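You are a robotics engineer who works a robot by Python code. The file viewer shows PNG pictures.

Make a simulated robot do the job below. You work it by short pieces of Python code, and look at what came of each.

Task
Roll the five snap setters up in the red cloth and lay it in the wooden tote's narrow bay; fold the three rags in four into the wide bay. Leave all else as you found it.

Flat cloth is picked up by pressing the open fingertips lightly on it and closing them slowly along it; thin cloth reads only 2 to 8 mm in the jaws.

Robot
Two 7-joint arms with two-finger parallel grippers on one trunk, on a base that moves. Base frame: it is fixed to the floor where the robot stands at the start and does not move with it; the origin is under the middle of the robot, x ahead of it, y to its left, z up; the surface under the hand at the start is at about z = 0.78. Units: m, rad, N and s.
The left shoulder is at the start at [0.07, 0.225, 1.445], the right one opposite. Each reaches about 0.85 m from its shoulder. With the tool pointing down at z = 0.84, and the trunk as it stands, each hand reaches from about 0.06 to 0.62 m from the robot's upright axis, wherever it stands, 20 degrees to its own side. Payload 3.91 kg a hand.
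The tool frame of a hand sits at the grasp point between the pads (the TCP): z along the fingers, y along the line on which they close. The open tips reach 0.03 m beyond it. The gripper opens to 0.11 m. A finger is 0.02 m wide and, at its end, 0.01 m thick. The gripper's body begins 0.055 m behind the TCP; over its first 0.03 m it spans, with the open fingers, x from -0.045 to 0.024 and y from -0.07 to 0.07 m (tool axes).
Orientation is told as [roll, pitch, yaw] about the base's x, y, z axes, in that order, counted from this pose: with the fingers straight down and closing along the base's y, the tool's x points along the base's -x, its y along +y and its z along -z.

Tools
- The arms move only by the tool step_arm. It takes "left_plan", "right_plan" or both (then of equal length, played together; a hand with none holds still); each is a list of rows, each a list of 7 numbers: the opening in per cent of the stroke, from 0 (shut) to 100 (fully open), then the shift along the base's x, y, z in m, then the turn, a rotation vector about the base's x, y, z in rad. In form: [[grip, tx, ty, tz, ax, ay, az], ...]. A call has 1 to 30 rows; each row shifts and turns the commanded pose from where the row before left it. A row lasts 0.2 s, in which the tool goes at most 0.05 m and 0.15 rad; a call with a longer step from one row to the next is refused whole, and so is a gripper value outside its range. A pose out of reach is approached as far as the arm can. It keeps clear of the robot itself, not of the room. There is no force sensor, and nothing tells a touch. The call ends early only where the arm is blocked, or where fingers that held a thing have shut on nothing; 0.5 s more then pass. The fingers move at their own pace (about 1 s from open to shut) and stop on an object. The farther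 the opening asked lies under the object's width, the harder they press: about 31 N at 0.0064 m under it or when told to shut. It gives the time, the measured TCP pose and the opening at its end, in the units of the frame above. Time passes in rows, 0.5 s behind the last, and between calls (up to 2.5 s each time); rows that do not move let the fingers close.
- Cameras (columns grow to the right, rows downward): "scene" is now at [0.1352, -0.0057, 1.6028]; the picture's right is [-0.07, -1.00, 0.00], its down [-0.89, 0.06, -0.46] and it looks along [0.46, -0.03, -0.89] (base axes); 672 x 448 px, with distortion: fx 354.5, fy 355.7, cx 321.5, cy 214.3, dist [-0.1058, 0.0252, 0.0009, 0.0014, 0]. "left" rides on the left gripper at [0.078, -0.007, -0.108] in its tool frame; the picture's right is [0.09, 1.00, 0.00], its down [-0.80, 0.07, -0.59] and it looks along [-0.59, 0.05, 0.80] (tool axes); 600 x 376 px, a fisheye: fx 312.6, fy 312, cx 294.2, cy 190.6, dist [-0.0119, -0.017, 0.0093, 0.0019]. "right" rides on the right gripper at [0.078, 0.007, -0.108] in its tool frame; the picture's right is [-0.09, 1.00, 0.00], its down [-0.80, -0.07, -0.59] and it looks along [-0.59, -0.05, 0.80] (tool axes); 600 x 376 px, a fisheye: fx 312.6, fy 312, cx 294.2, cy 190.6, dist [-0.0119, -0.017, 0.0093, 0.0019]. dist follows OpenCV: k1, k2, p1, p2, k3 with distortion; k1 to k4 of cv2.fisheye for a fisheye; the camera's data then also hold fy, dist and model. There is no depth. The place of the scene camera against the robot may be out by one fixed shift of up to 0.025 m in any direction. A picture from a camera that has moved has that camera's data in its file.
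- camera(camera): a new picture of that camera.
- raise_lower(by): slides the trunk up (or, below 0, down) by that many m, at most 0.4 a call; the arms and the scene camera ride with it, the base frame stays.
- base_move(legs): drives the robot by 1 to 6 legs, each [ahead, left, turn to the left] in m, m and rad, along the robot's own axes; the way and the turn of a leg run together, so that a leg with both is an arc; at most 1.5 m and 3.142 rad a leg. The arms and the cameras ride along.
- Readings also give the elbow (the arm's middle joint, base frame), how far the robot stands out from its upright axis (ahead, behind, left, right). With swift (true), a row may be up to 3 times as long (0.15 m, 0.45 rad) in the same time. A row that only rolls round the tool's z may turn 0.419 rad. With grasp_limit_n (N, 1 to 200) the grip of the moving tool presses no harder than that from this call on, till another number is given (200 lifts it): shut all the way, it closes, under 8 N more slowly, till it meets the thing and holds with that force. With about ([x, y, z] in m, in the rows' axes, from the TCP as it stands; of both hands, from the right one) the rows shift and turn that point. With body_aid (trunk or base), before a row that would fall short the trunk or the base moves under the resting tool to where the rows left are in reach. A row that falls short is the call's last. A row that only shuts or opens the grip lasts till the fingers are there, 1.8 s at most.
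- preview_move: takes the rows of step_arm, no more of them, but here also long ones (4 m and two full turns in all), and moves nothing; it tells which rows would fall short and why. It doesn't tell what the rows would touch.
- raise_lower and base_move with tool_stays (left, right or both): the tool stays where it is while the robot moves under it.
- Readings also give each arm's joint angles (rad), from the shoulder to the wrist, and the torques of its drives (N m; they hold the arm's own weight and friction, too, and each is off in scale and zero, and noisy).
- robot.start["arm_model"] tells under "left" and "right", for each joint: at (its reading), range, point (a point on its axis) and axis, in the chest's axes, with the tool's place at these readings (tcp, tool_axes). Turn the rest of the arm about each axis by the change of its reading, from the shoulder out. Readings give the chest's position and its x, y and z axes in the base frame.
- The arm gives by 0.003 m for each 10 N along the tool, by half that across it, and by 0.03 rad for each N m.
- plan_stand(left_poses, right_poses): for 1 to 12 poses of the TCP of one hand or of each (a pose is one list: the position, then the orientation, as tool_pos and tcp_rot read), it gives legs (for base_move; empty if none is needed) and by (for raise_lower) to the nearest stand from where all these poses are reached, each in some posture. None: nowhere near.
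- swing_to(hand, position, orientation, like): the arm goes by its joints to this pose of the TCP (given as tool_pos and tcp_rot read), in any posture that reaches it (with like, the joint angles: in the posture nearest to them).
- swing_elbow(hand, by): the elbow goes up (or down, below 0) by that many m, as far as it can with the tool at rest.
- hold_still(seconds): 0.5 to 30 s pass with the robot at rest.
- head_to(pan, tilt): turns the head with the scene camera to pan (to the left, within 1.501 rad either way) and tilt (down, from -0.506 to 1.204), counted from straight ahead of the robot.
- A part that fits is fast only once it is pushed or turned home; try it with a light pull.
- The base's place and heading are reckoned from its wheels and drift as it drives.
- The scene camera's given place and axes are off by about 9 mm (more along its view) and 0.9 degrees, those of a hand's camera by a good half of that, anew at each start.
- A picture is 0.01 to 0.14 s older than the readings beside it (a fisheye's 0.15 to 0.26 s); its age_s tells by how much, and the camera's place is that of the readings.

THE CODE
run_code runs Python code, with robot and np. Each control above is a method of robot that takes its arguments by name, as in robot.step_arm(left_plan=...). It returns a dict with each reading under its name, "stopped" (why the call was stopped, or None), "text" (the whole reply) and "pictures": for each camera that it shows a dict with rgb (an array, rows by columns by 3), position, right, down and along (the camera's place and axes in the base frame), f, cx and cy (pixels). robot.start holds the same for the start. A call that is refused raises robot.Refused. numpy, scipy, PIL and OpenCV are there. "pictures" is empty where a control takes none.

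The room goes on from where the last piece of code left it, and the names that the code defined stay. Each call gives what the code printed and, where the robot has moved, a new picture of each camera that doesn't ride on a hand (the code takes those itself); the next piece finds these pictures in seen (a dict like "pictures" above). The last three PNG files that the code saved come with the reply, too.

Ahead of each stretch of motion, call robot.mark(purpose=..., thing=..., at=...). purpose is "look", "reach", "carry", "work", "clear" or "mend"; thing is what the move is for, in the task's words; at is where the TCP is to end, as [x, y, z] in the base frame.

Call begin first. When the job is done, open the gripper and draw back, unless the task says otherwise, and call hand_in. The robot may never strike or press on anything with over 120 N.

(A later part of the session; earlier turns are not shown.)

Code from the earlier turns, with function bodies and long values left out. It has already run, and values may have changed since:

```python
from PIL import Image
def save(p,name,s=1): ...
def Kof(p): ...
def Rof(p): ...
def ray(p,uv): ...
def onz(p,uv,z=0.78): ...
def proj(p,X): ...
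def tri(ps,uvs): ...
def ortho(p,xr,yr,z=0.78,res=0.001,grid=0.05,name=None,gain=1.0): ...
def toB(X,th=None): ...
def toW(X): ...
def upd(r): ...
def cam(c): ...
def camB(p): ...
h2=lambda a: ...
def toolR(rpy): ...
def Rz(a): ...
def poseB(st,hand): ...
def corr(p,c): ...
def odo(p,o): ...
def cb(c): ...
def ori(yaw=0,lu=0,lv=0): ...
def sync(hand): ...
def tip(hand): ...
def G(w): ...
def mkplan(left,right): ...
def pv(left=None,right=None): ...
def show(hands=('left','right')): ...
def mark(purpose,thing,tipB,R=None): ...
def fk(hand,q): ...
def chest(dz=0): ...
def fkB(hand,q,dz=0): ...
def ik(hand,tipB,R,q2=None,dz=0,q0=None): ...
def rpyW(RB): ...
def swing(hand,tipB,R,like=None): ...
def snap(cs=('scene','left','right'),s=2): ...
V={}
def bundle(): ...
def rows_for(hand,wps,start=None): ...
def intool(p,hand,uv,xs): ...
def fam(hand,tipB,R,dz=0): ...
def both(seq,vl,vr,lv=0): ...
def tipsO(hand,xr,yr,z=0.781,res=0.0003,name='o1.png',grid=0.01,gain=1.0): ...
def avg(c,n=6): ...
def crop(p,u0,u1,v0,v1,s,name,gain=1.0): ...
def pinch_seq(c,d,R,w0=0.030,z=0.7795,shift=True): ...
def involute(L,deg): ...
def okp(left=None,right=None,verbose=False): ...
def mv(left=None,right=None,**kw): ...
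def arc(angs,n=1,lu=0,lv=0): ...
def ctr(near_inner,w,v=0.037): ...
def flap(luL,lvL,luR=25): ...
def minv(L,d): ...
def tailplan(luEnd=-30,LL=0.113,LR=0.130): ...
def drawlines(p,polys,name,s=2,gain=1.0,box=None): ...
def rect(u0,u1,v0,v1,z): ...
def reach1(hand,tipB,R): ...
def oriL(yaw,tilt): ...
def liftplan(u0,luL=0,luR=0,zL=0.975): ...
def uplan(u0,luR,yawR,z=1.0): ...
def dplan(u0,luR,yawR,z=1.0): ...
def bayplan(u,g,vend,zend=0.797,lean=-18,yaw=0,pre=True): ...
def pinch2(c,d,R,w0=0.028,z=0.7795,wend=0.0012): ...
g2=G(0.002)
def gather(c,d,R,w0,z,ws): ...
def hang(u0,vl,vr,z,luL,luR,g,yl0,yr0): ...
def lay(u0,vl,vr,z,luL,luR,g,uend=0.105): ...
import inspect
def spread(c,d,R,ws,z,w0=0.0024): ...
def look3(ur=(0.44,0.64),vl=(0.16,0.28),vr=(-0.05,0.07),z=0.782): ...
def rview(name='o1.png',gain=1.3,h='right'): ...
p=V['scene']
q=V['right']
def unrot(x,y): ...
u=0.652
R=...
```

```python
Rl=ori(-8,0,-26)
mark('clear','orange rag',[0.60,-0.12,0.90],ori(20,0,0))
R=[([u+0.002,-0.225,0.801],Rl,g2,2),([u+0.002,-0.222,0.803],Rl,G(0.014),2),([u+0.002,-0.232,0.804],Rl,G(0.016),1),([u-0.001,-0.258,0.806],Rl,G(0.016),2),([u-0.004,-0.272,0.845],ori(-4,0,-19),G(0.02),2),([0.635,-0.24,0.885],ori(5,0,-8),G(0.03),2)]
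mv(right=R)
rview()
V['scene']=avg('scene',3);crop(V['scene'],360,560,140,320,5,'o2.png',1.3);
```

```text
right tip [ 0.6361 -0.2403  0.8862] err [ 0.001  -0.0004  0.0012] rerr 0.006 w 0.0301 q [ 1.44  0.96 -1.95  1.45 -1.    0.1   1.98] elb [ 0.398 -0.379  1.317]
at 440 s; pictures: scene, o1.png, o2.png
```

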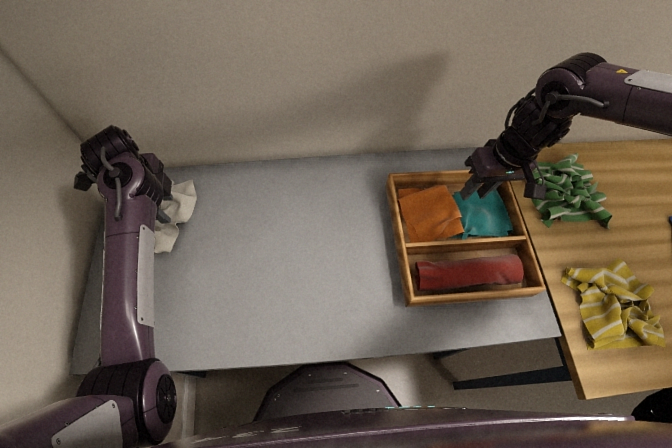

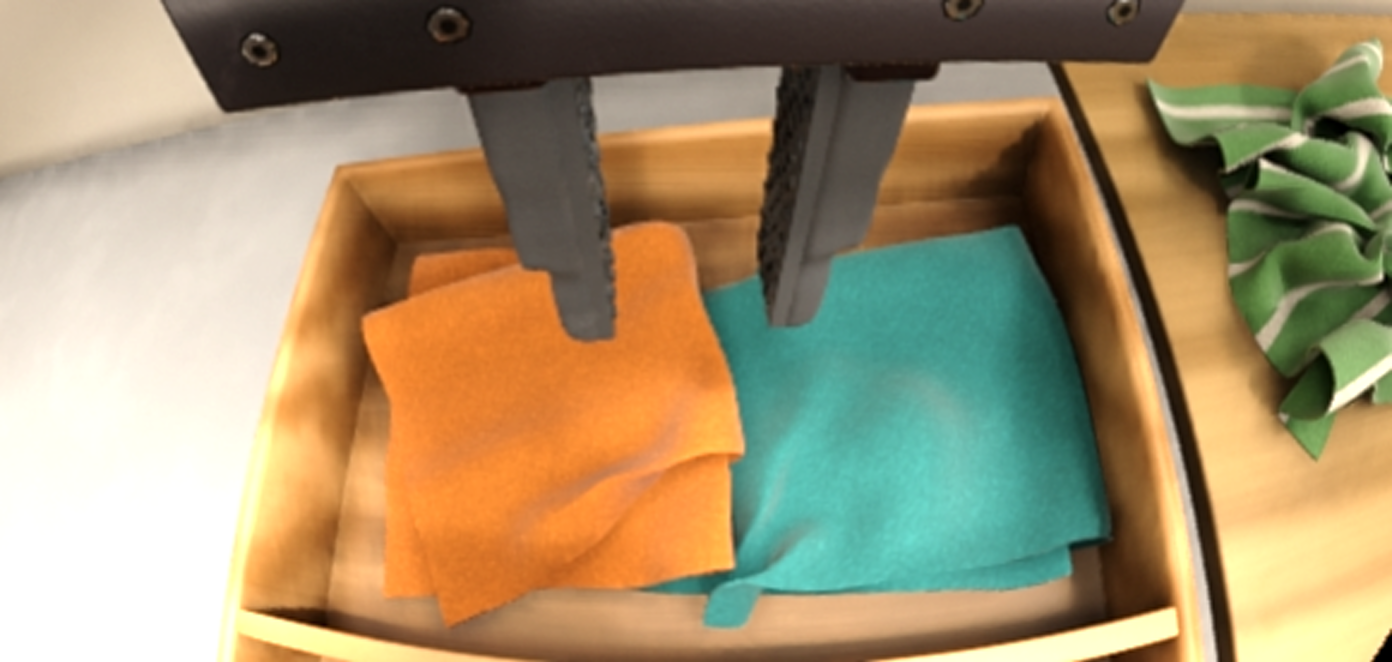

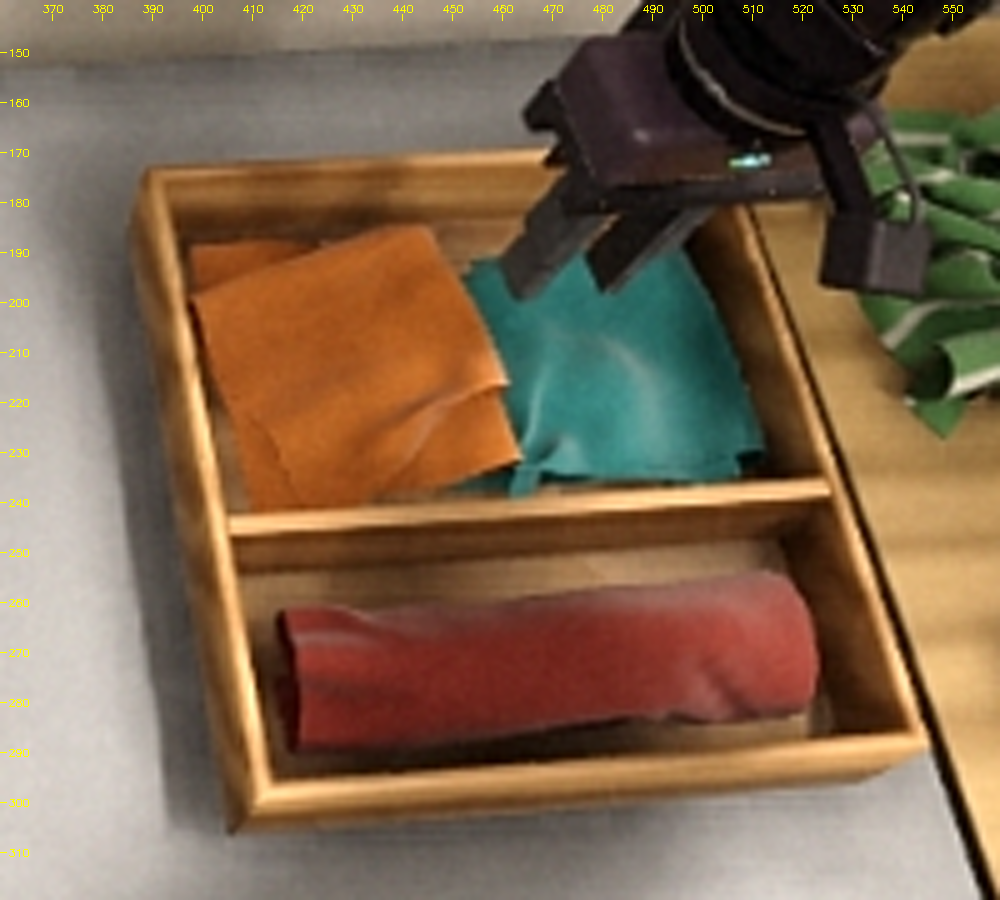

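```python
V['left']=avg('left',5)
tipsO('left',(0.58,0.82),(0.33,0.50),z=0.785,res=0.0003,name='o1.png',grid=0.02,gain=1.1)
crop(V['left'],180,490,0,170,4,'o2.png',1.1);
print(tip('left'),V['left']['position'])
```

```text
[0.6649 0.386  0.8652] [0.6451 0.4655 1.004 ]
at 440 s; pictures: o1.png, o2.png
```

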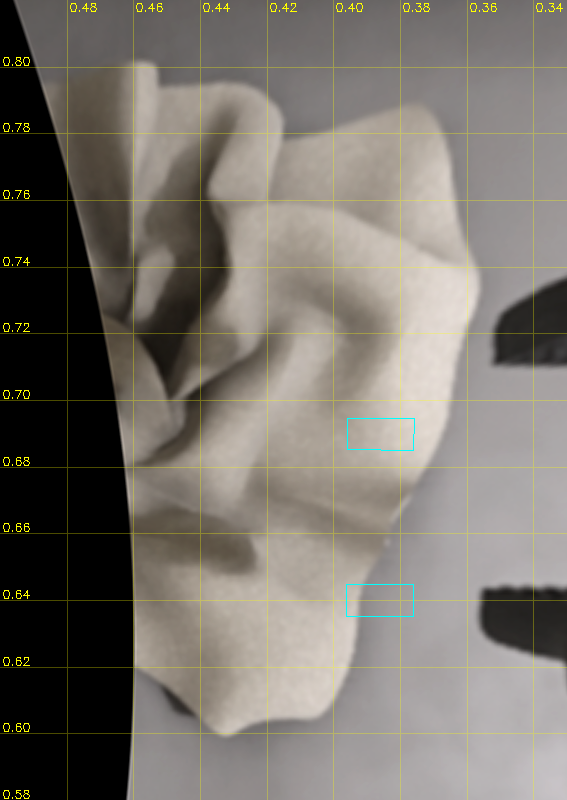

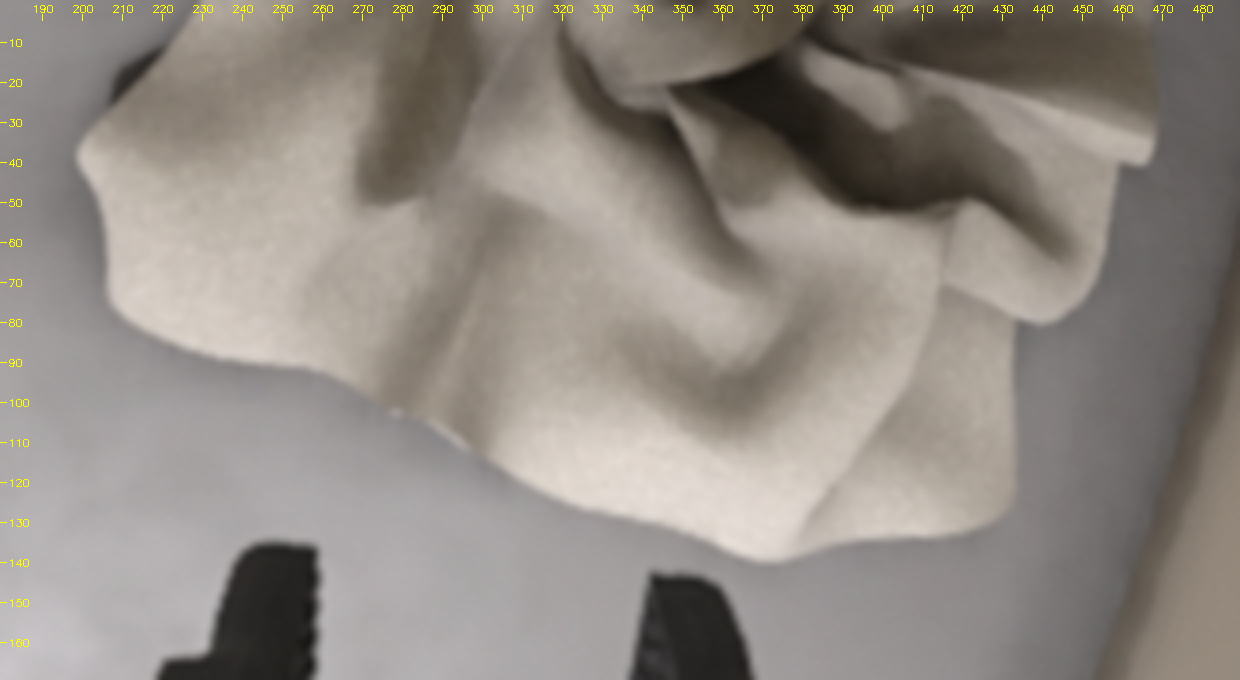

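```python
Rw=ori(-98,-5)
mark('reach','white rag',[0.666,0.399,0.7825],Rw)
c=np.array([0.666,0.399,0.7825])
L=[(c+[0,0,0.03],Rw,G(0.038),3),(c,Rw,G(0.038),3)]+[(c,Rw,G(w),1) for w in(0.030,0.022,0.014)]+[(c,Rw,g2,3)]
R=[([0.60,-0.13,0.895],ori(45,0,-3),G(0.04),5),([0.575,-0.06,0.885],ori(88,0),G(0.04),6)]
mv(left=L,right=R)
for c_ in('scene','left'): V[c_]=avg(c_,3)
save(V['left'],'o1.png',2)
```

```text
left tip [0.6665 0.4004 0.7833] err [0.0003 0.0016 0.0008] rerr 0.009 w 0.0026 q [ 0.25 -0.05  0.26  1.24  0.39 -1.37 -2.35] elb [0.307 0.297 1.061]
right tip [ 0.5764 -0.0608  0.8858] err [ 0.0014 -0.0008  0.0008] rerr 0.003 w 0.0396 q [ 1.55  0.55 -2.11  1.74 -1.02 -0.11  1.2 ] elb [ 0.479 -0.286  1.331]
at 444 s; pictures: scene, o1.png
```

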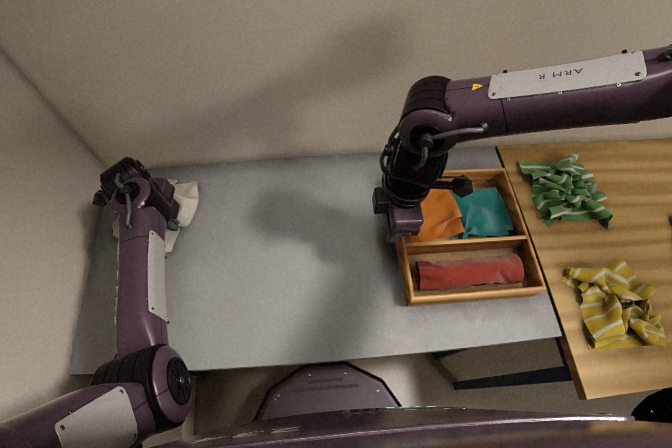

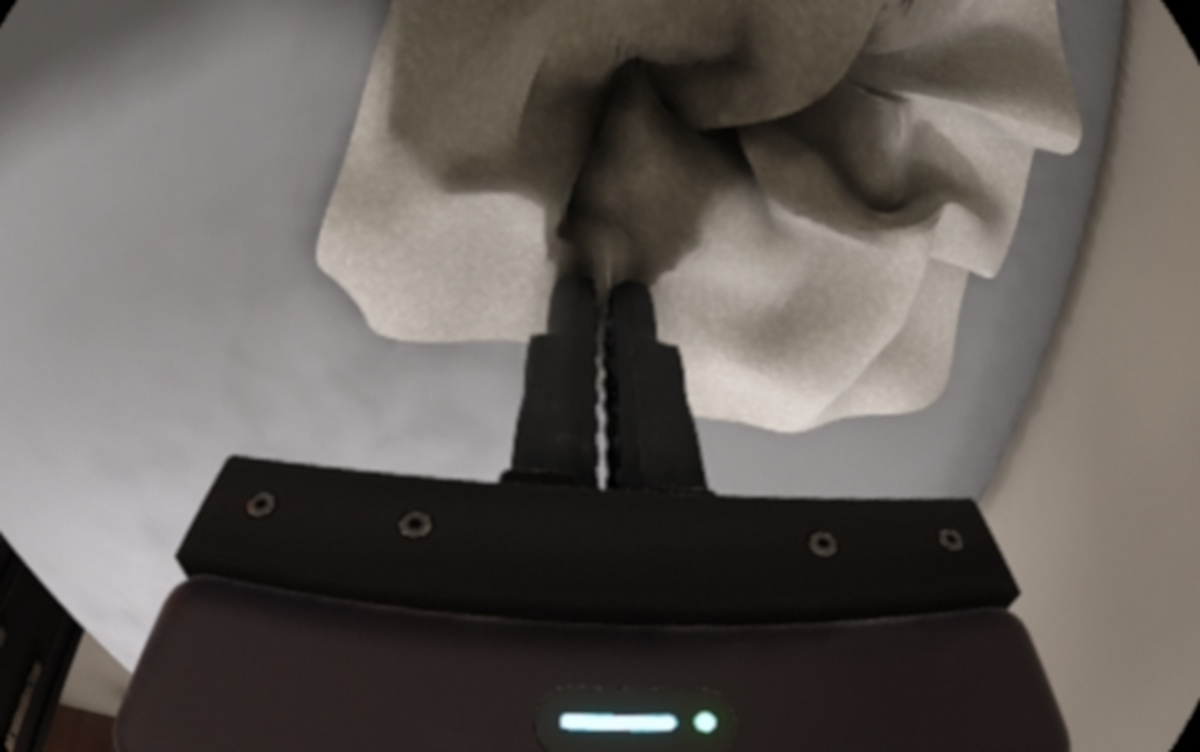

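```python
mark('carry','white rag',[0.535,0.105,0.785],ori(-95,-7))
L=[([0.660,0.385,0.791],ori(-98,-5),g2,1),([0.545,0.125,0.791],ori(-96,-7),g2,10),([0.535,0.103,0.786],ori(-95,-7),g2,2)]
mv(left=L)
for c_ in('scene','left','right'): V[c_]=avg(c_,3)
save(V['left'],'o1.png',2);save(V['right'],'o3.png',2)
ortho(V['scene'],(0.42,0.80),(0.02,0.46),z=0.783,res=0.0005,grid=0.02,name='o2.png',gain=1.2);
```

```text
left tip [0.5354 0.1041 0.7864] err [0.0002 0.0012 0.0003] rerr 0.008 w 0.0025 q [-0.08 -0.12 -0.65  1.5   0.94 -1.3  -1.96] elb [0.208 0.257 1.052]
at 448 s; pictures: scene, o1.png, o3.png, o2.png
```

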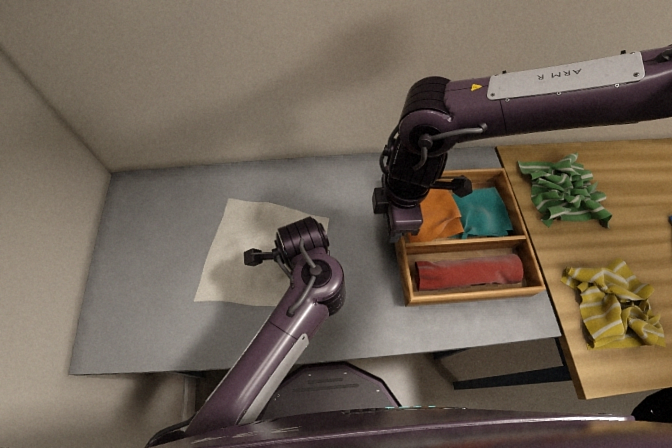

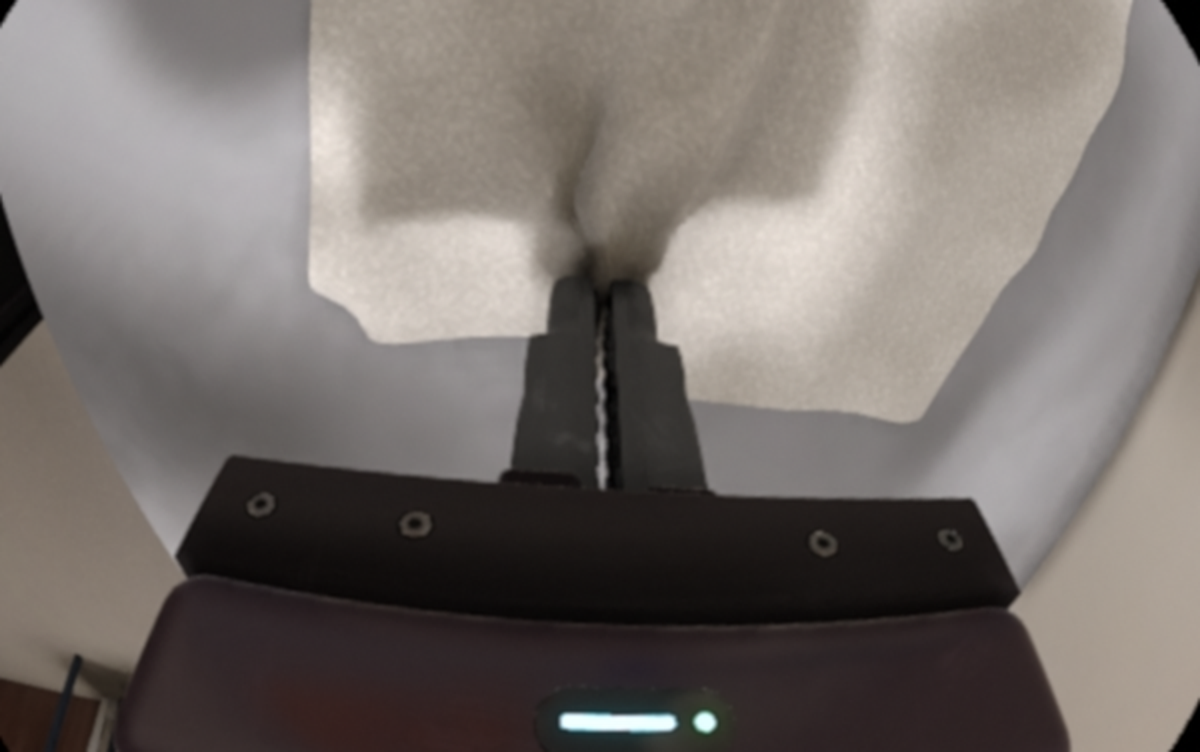

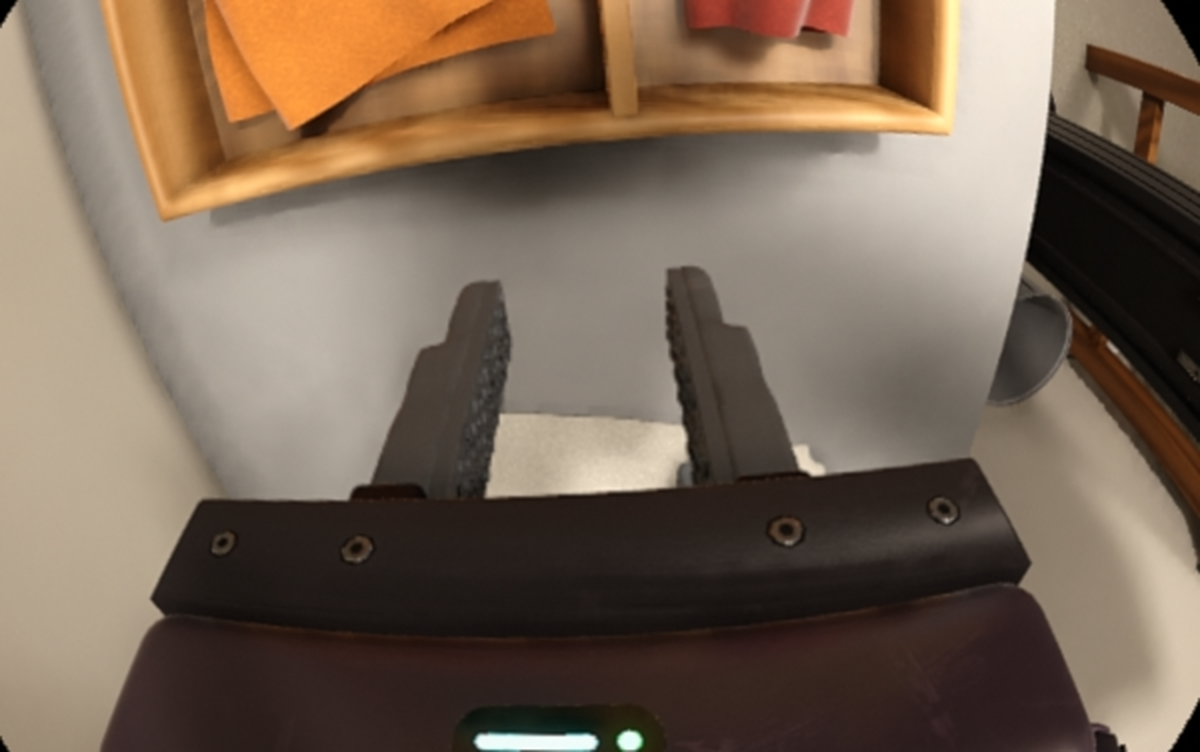

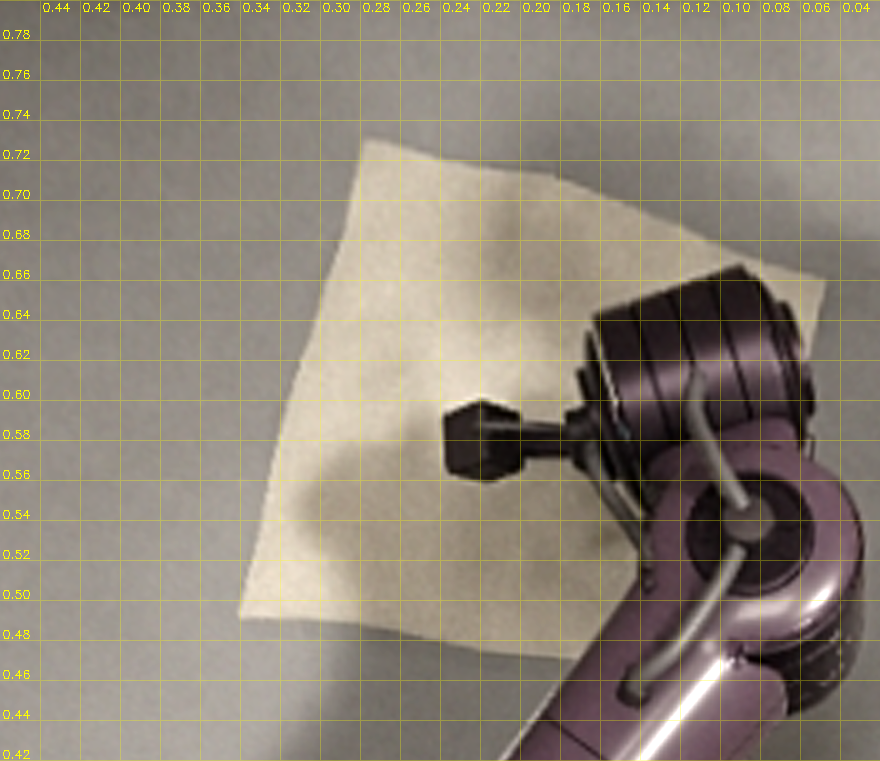

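```python
Rl=ori(-97,0)
mark('clear','white rag',[0.518,0.105,0.781],Rl)
L=[([0.535,0.103,0.7808],Rl,g2,2)]+spread((0.535,0.103),(-0.99,0.12),Rl,[0.012,0.021,0.030,0.038],0.7806)[:-1]+[([0.517,0.105,0.7806],Rl,G(0.038),1)]
mv(left=L,quiet=True)
RLm=ori(-105,-3);RRm=ori(75,0)
mark('reach','white rag',[0.541,0.093,0.815],RRm)
L=[([0.518,0.107,0.808],Rl,G(0.04),1),([0.56,0.20,0.83],ori(-101,-2),G(0.044),3),([0.600,0.300,0.815],RLm,G(0.044),4)]
R=[([0.575,-0.06,0.885],ori(88,0),G(0.04),2),([0.555,0.02,0.86],ori(82,0),G(0.044),3),([0.541,0.090,0.815],RRm,G(0.044),3)]
mv(left=L,right=R)
for c_ in('scene','left','right'): V[c_]=avg(c_,3)
a=tipsO('left',(0.46,0.76),(0.23,0.37),z=0.781,res=0.0004,name=None)
b=tipsO('right',(0.40,0.70),(0.02,0.16),z=0.781,res=0.0004,name=None)
Image.fromarray(np.hstack([a,b])).save('o1.png')
ortho(V['scene'],(0.40,0.78),(0.0,0.42),z=0.781,res=0.0005,grid=0.02,name='o2.png',gain=1.2);save(V['right'],'o3.png',2)
```

```text
left tip [0.6004 0.3019 0.8151] err [0.0003 0.0021 0.0001] rerr 0.008 w 0.043 q [ 0.01 -0.02 -0.12  1.59  0.65 -1.53 -2.37] elb [0.237 0.297 1.049]
right tip [0.5416 0.0899 0.8163] err [0.0007 0.     0.0013] rerr 0.007 w 0.0426 q [ 1.29  0.09 -2.04  1.4  -1.04 -0.2   1.58] elb [ 0.5   -0.154  1.256]
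at 452 s; pictures: scene, o1.png, o2.png, o3.png
```

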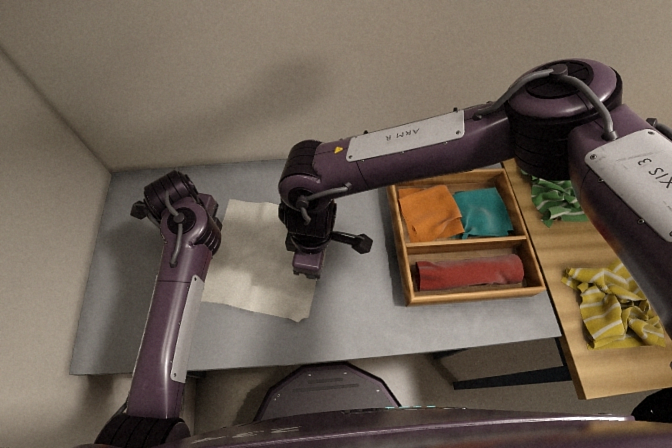

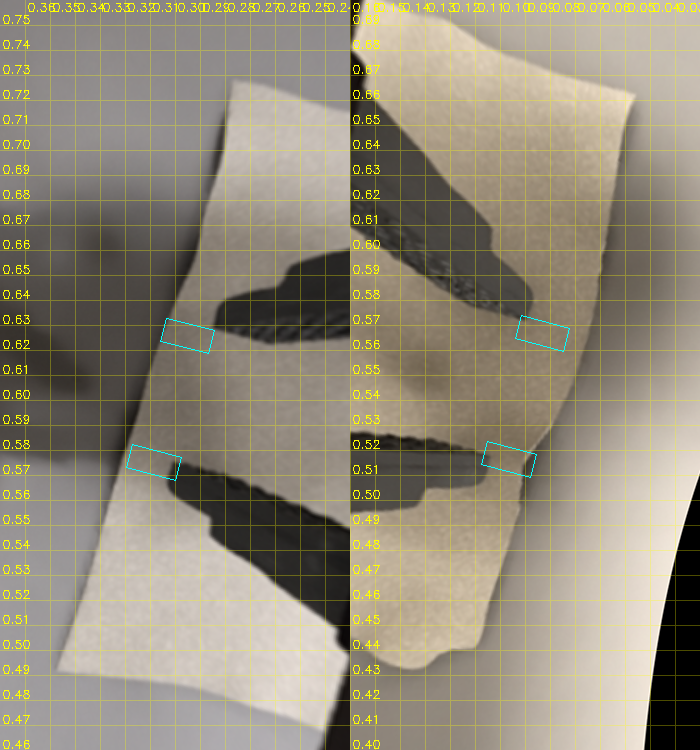

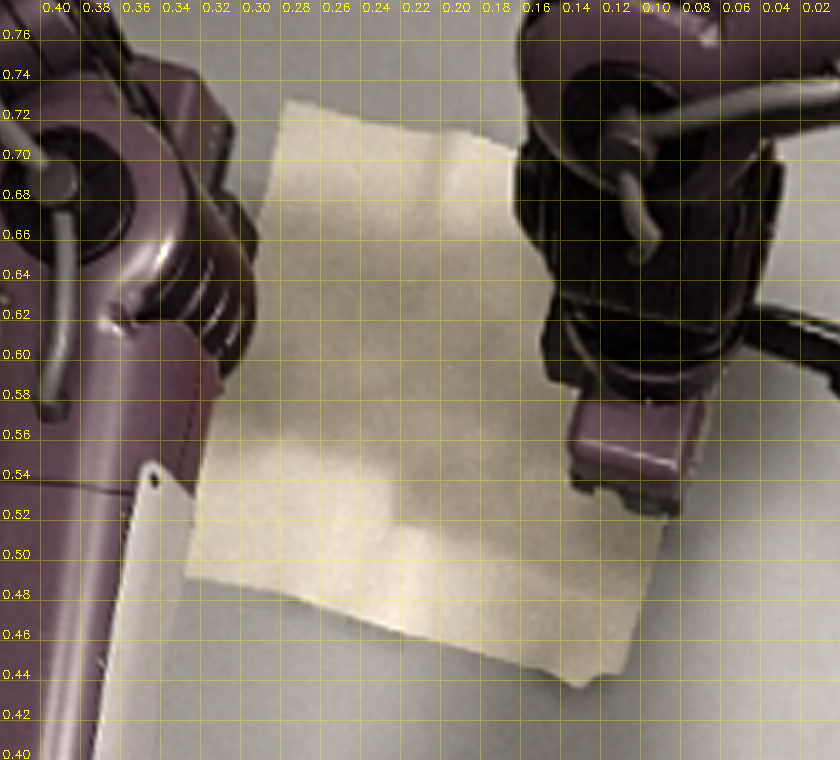

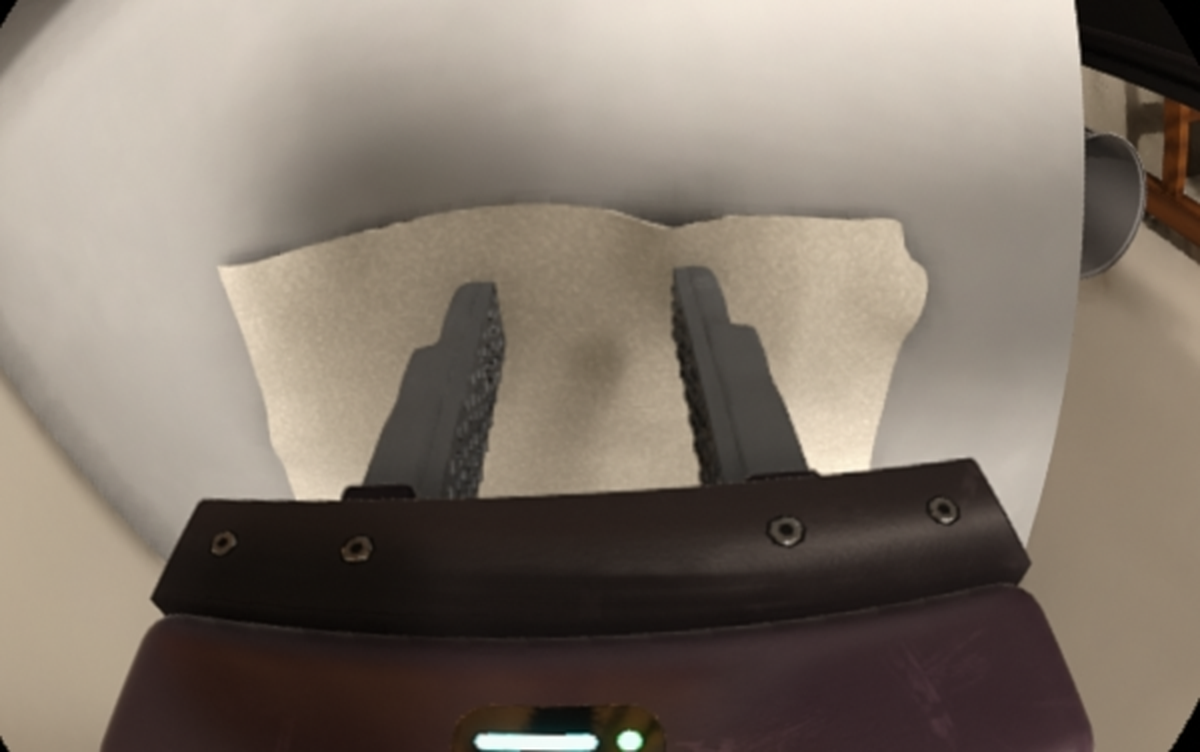

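```python
RLm=ori(-106,0);RRm=ori(74,0)
cl=np.array([0.602,0.295,0.7790]);cr=np.array([0.540,0.0915,0.7788])
mark('reach','white rag',cr,RRm)
ws=(0.038,0.033,0.028,0.023,0.018,0.013)
L=[(cl+[0,0,0.008],RLm,G(0.044),2),(cl,RLm,G(0.044),2)]+[(cl,RLm,G(w),1) for w in ws]+[(cl+[0,0,0.0008],RLm,g2,3)]
R=[(cr+[0,0,0.008],RRm,G(0.044),2),(cr,RRm,G(0.044),2)]+[(cr,RRm,G(w),1) for w in ws]+[(cr+[0,0,0.0008],RRm,g2,3)]
mv(left=L,right=R)
for c_ in('scene','left','right'): V[c_]=avg(c_,3)
a=crop(V['right'],60,540,40,250,2,None,1.1);b=crop(V['left'],60,540,40,250,2,None,1.1)
Image.fromarray(np.vstack([b,a])).save('o1.png')
ortho(V['scene'],(0.40,0.78),(0.0,0.42),z=0.781,res=0.0005,grid=0.02,name='o2.png',gain=1.2);
```

```text
left tip [0.6026 0.2964 0.7817] err [0.0005 0.0015 0.0019] rerr 0.006 w 0.0023 q [ 0.06 -0.07 -0.08  1.43  0.59 -1.47 -2.36] elb [0.251 0.285 1.052]
right tip [0.5415 0.0919 0.7817] err [0.0016 0.0003 0.0021] rerr 0.003 w 0.0029 q [ 1.22  0.05 -2.08  1.29 -0.97 -0.2   1.55] elb [ 0.494 -0.142  1.238]
at 461 s; pictures: scene, o1.png, o2.png
```

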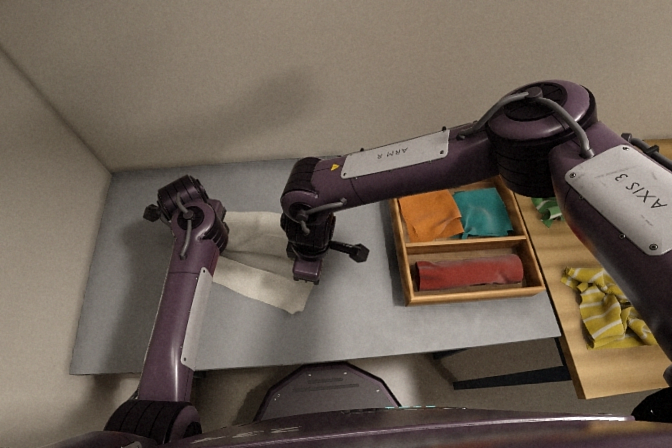

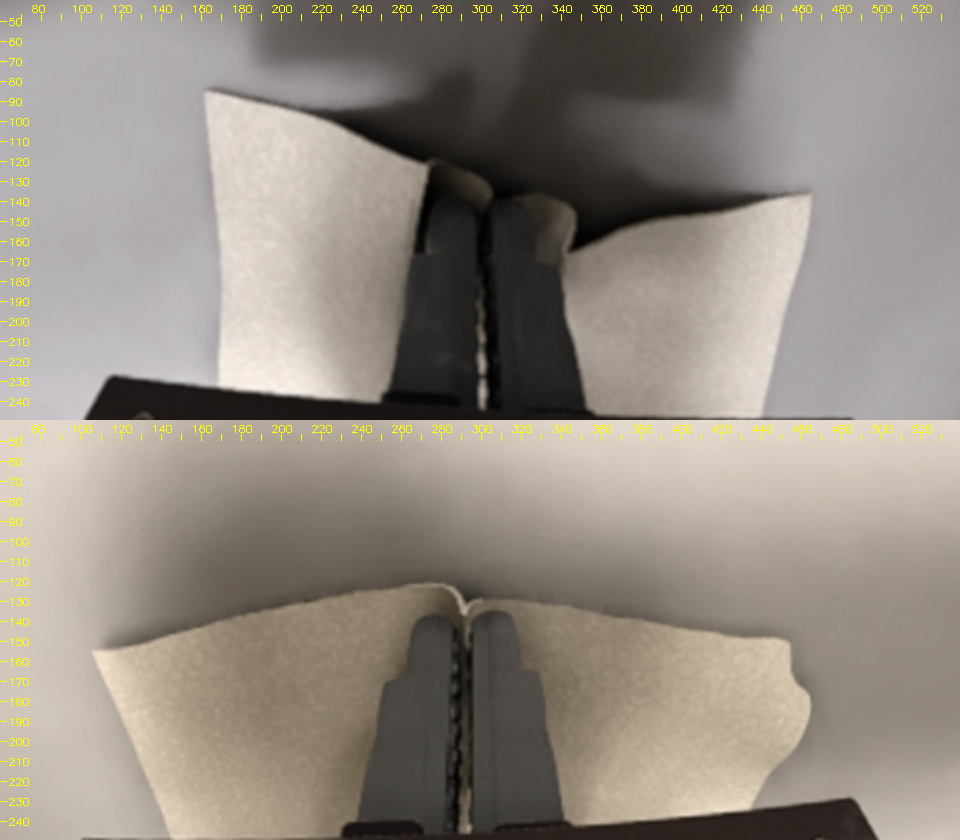

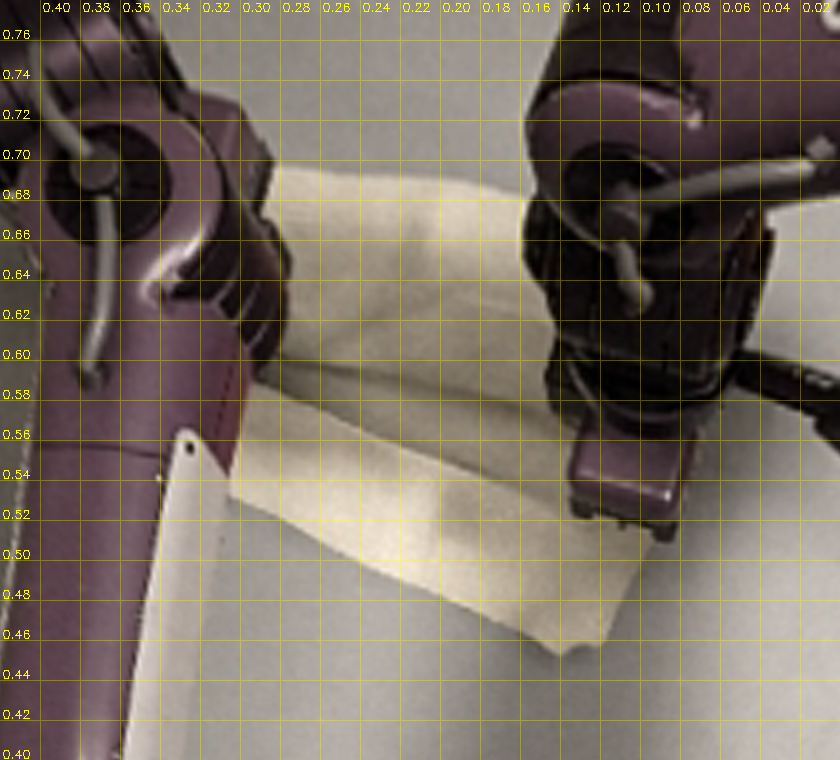

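```python
p=avg('left',6)
crop(p,240,370,100,200,9,'o1.png',2.0)
p=avg('scene',6);crop(p,190,330,195,325,7,'o2.png',1.3);
```

```text
at 461 s; pictures: o1.png, o2.png
```

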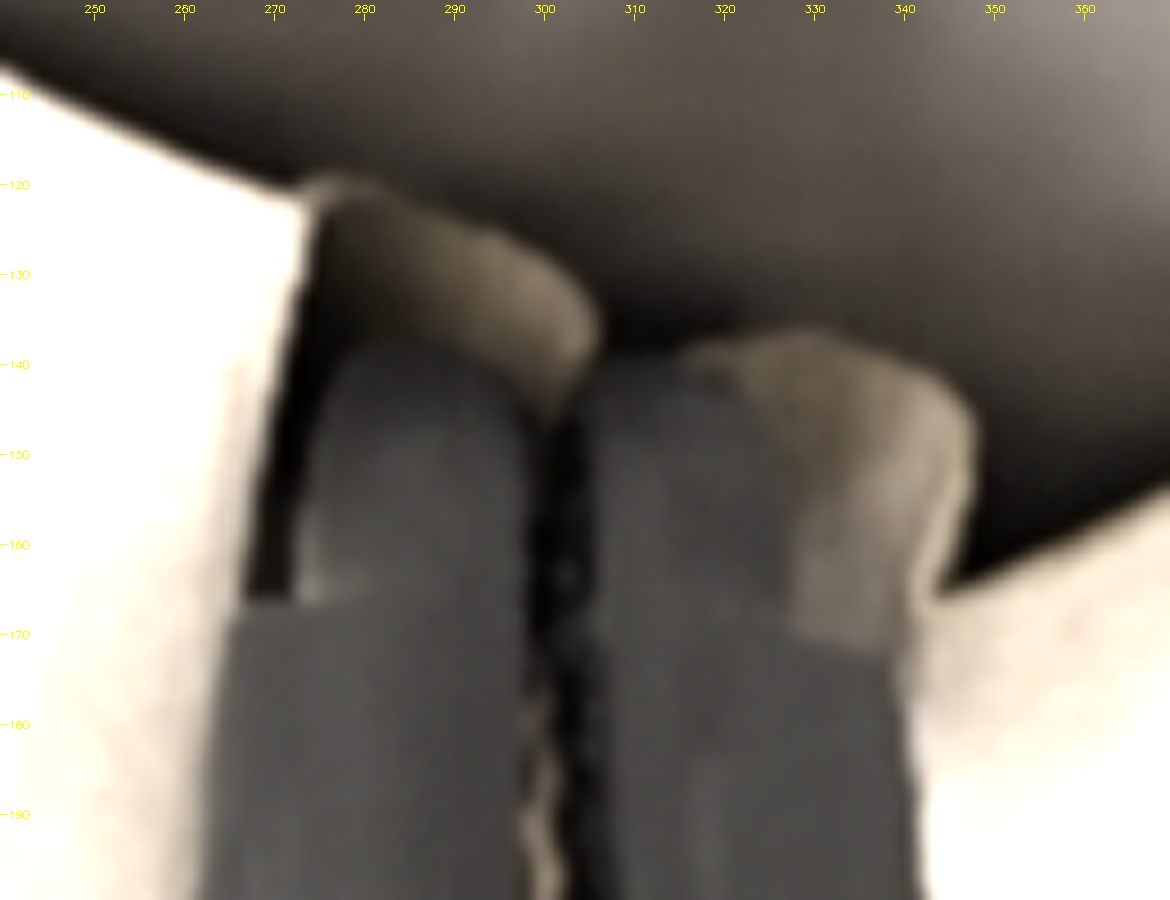

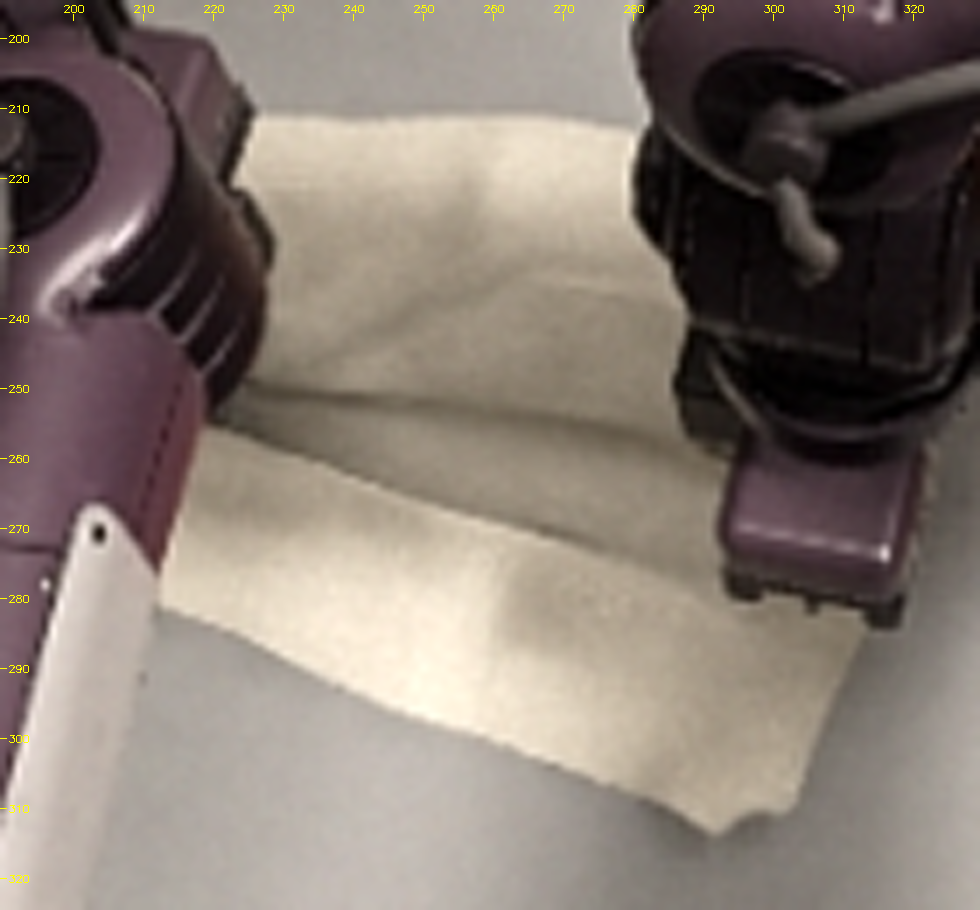

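```python
mark('work','white rag',[0.47,-0.003,0.91],ori(90,0))
L=[([0.601,0.295,0.80],ori(-106,0),g2,1),([0.596,0.292,0.84],ori(-105,-1),g2,2)]
R=[([0.540,0.091,0.80],ori(74,0),g2,1),([0.537,0.087,0.84],ori(75,0),g2,2)]
mv(left=L,right=R)
def lr2():
    for c_ in('scene','left','right'): V[c_]=avg(c_,3)
    a=crop(V['right'],60,540,20,250,2,None,1.1);b=crop(V['left'],60,540,20,250,2,None,1.1)
    Image.fromarray(np.vstack([b,a])).save('o1.png')
    crop(V['scene'],170,420,170,350,5,'o2.png',1.2)
lr2()
```

```text
left tip [0.5958 0.2929 0.8402] err [-0.0004  0.0012  0.0002] rerr 0.009 w 0.0022 q [ 0.02  0.04 -0.19  1.65  0.64 -1.65 -2.29] elb [0.239 0.315 1.05 ]
right tip [0.5382 0.0871 0.8411] err [0.0012 0.0001 0.0011] rerr 0.003 w 0.0028 q [ 1.33  0.13 -2.    1.49 -1.09 -0.21  1.62] elb [ 0.504 -0.166  1.269]
at 462 s; pictures: scene, o1.png, o2.png
```

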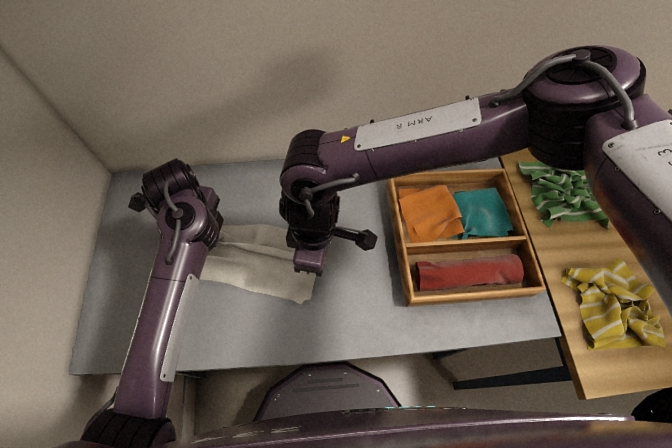

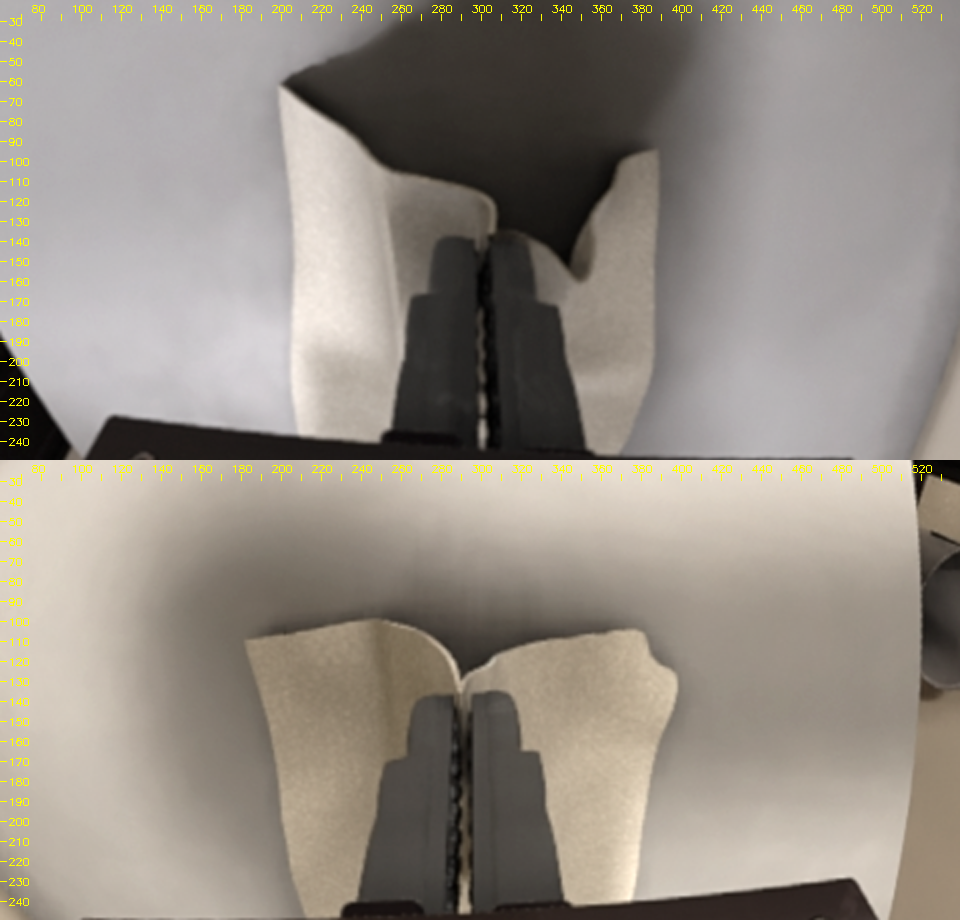

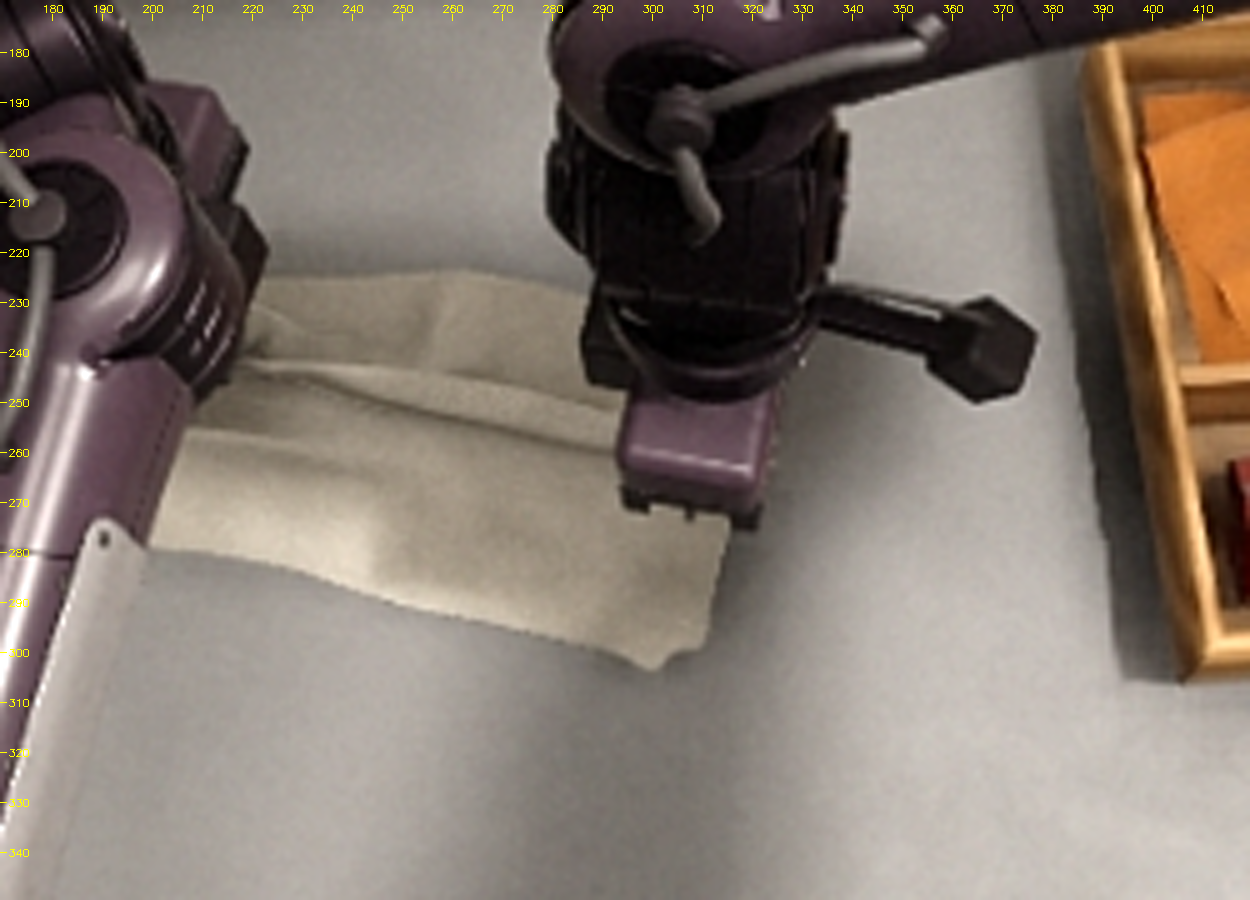

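```python
L=[([0.575,0.280,0.885],ori(-102,-4),g2,2),([0.52,0.240,0.918],ori(-95,-9),g2,3),([0.475,0.211,0.918],ori(-90,-10),g2,3)]
R=[([0.527,0.072,0.885],ori(78,0),g2,2),([0.50,0.028,0.918],ori(85,1),g2,3),([0.475,-0.002,0.918],ori(90,2),g2,3)]
mv(left=L,right=R)
lr2()
```

```text
left tip [0.4747 0.2118 0.9183] err [-0.0003  0.0009  0.0003] rerr 0.003 w 0.0022 q [-0.14  0.51 -0.8   2.24  0.9  -1.7  -1.56] elb [0.19 0.44 1.08]
right tip [ 0.4761 -0.003   0.9191] err [ 0.0013 -0.001   0.0011] rerr 0.007 w 0.0028 q [ 1.52  0.48 -2.01  2.02 -1.17 -0.2   1.5 ] elb [ 0.489 -0.267  1.326]
at 465 s; pictures: scene, o1.png, o2.png
```

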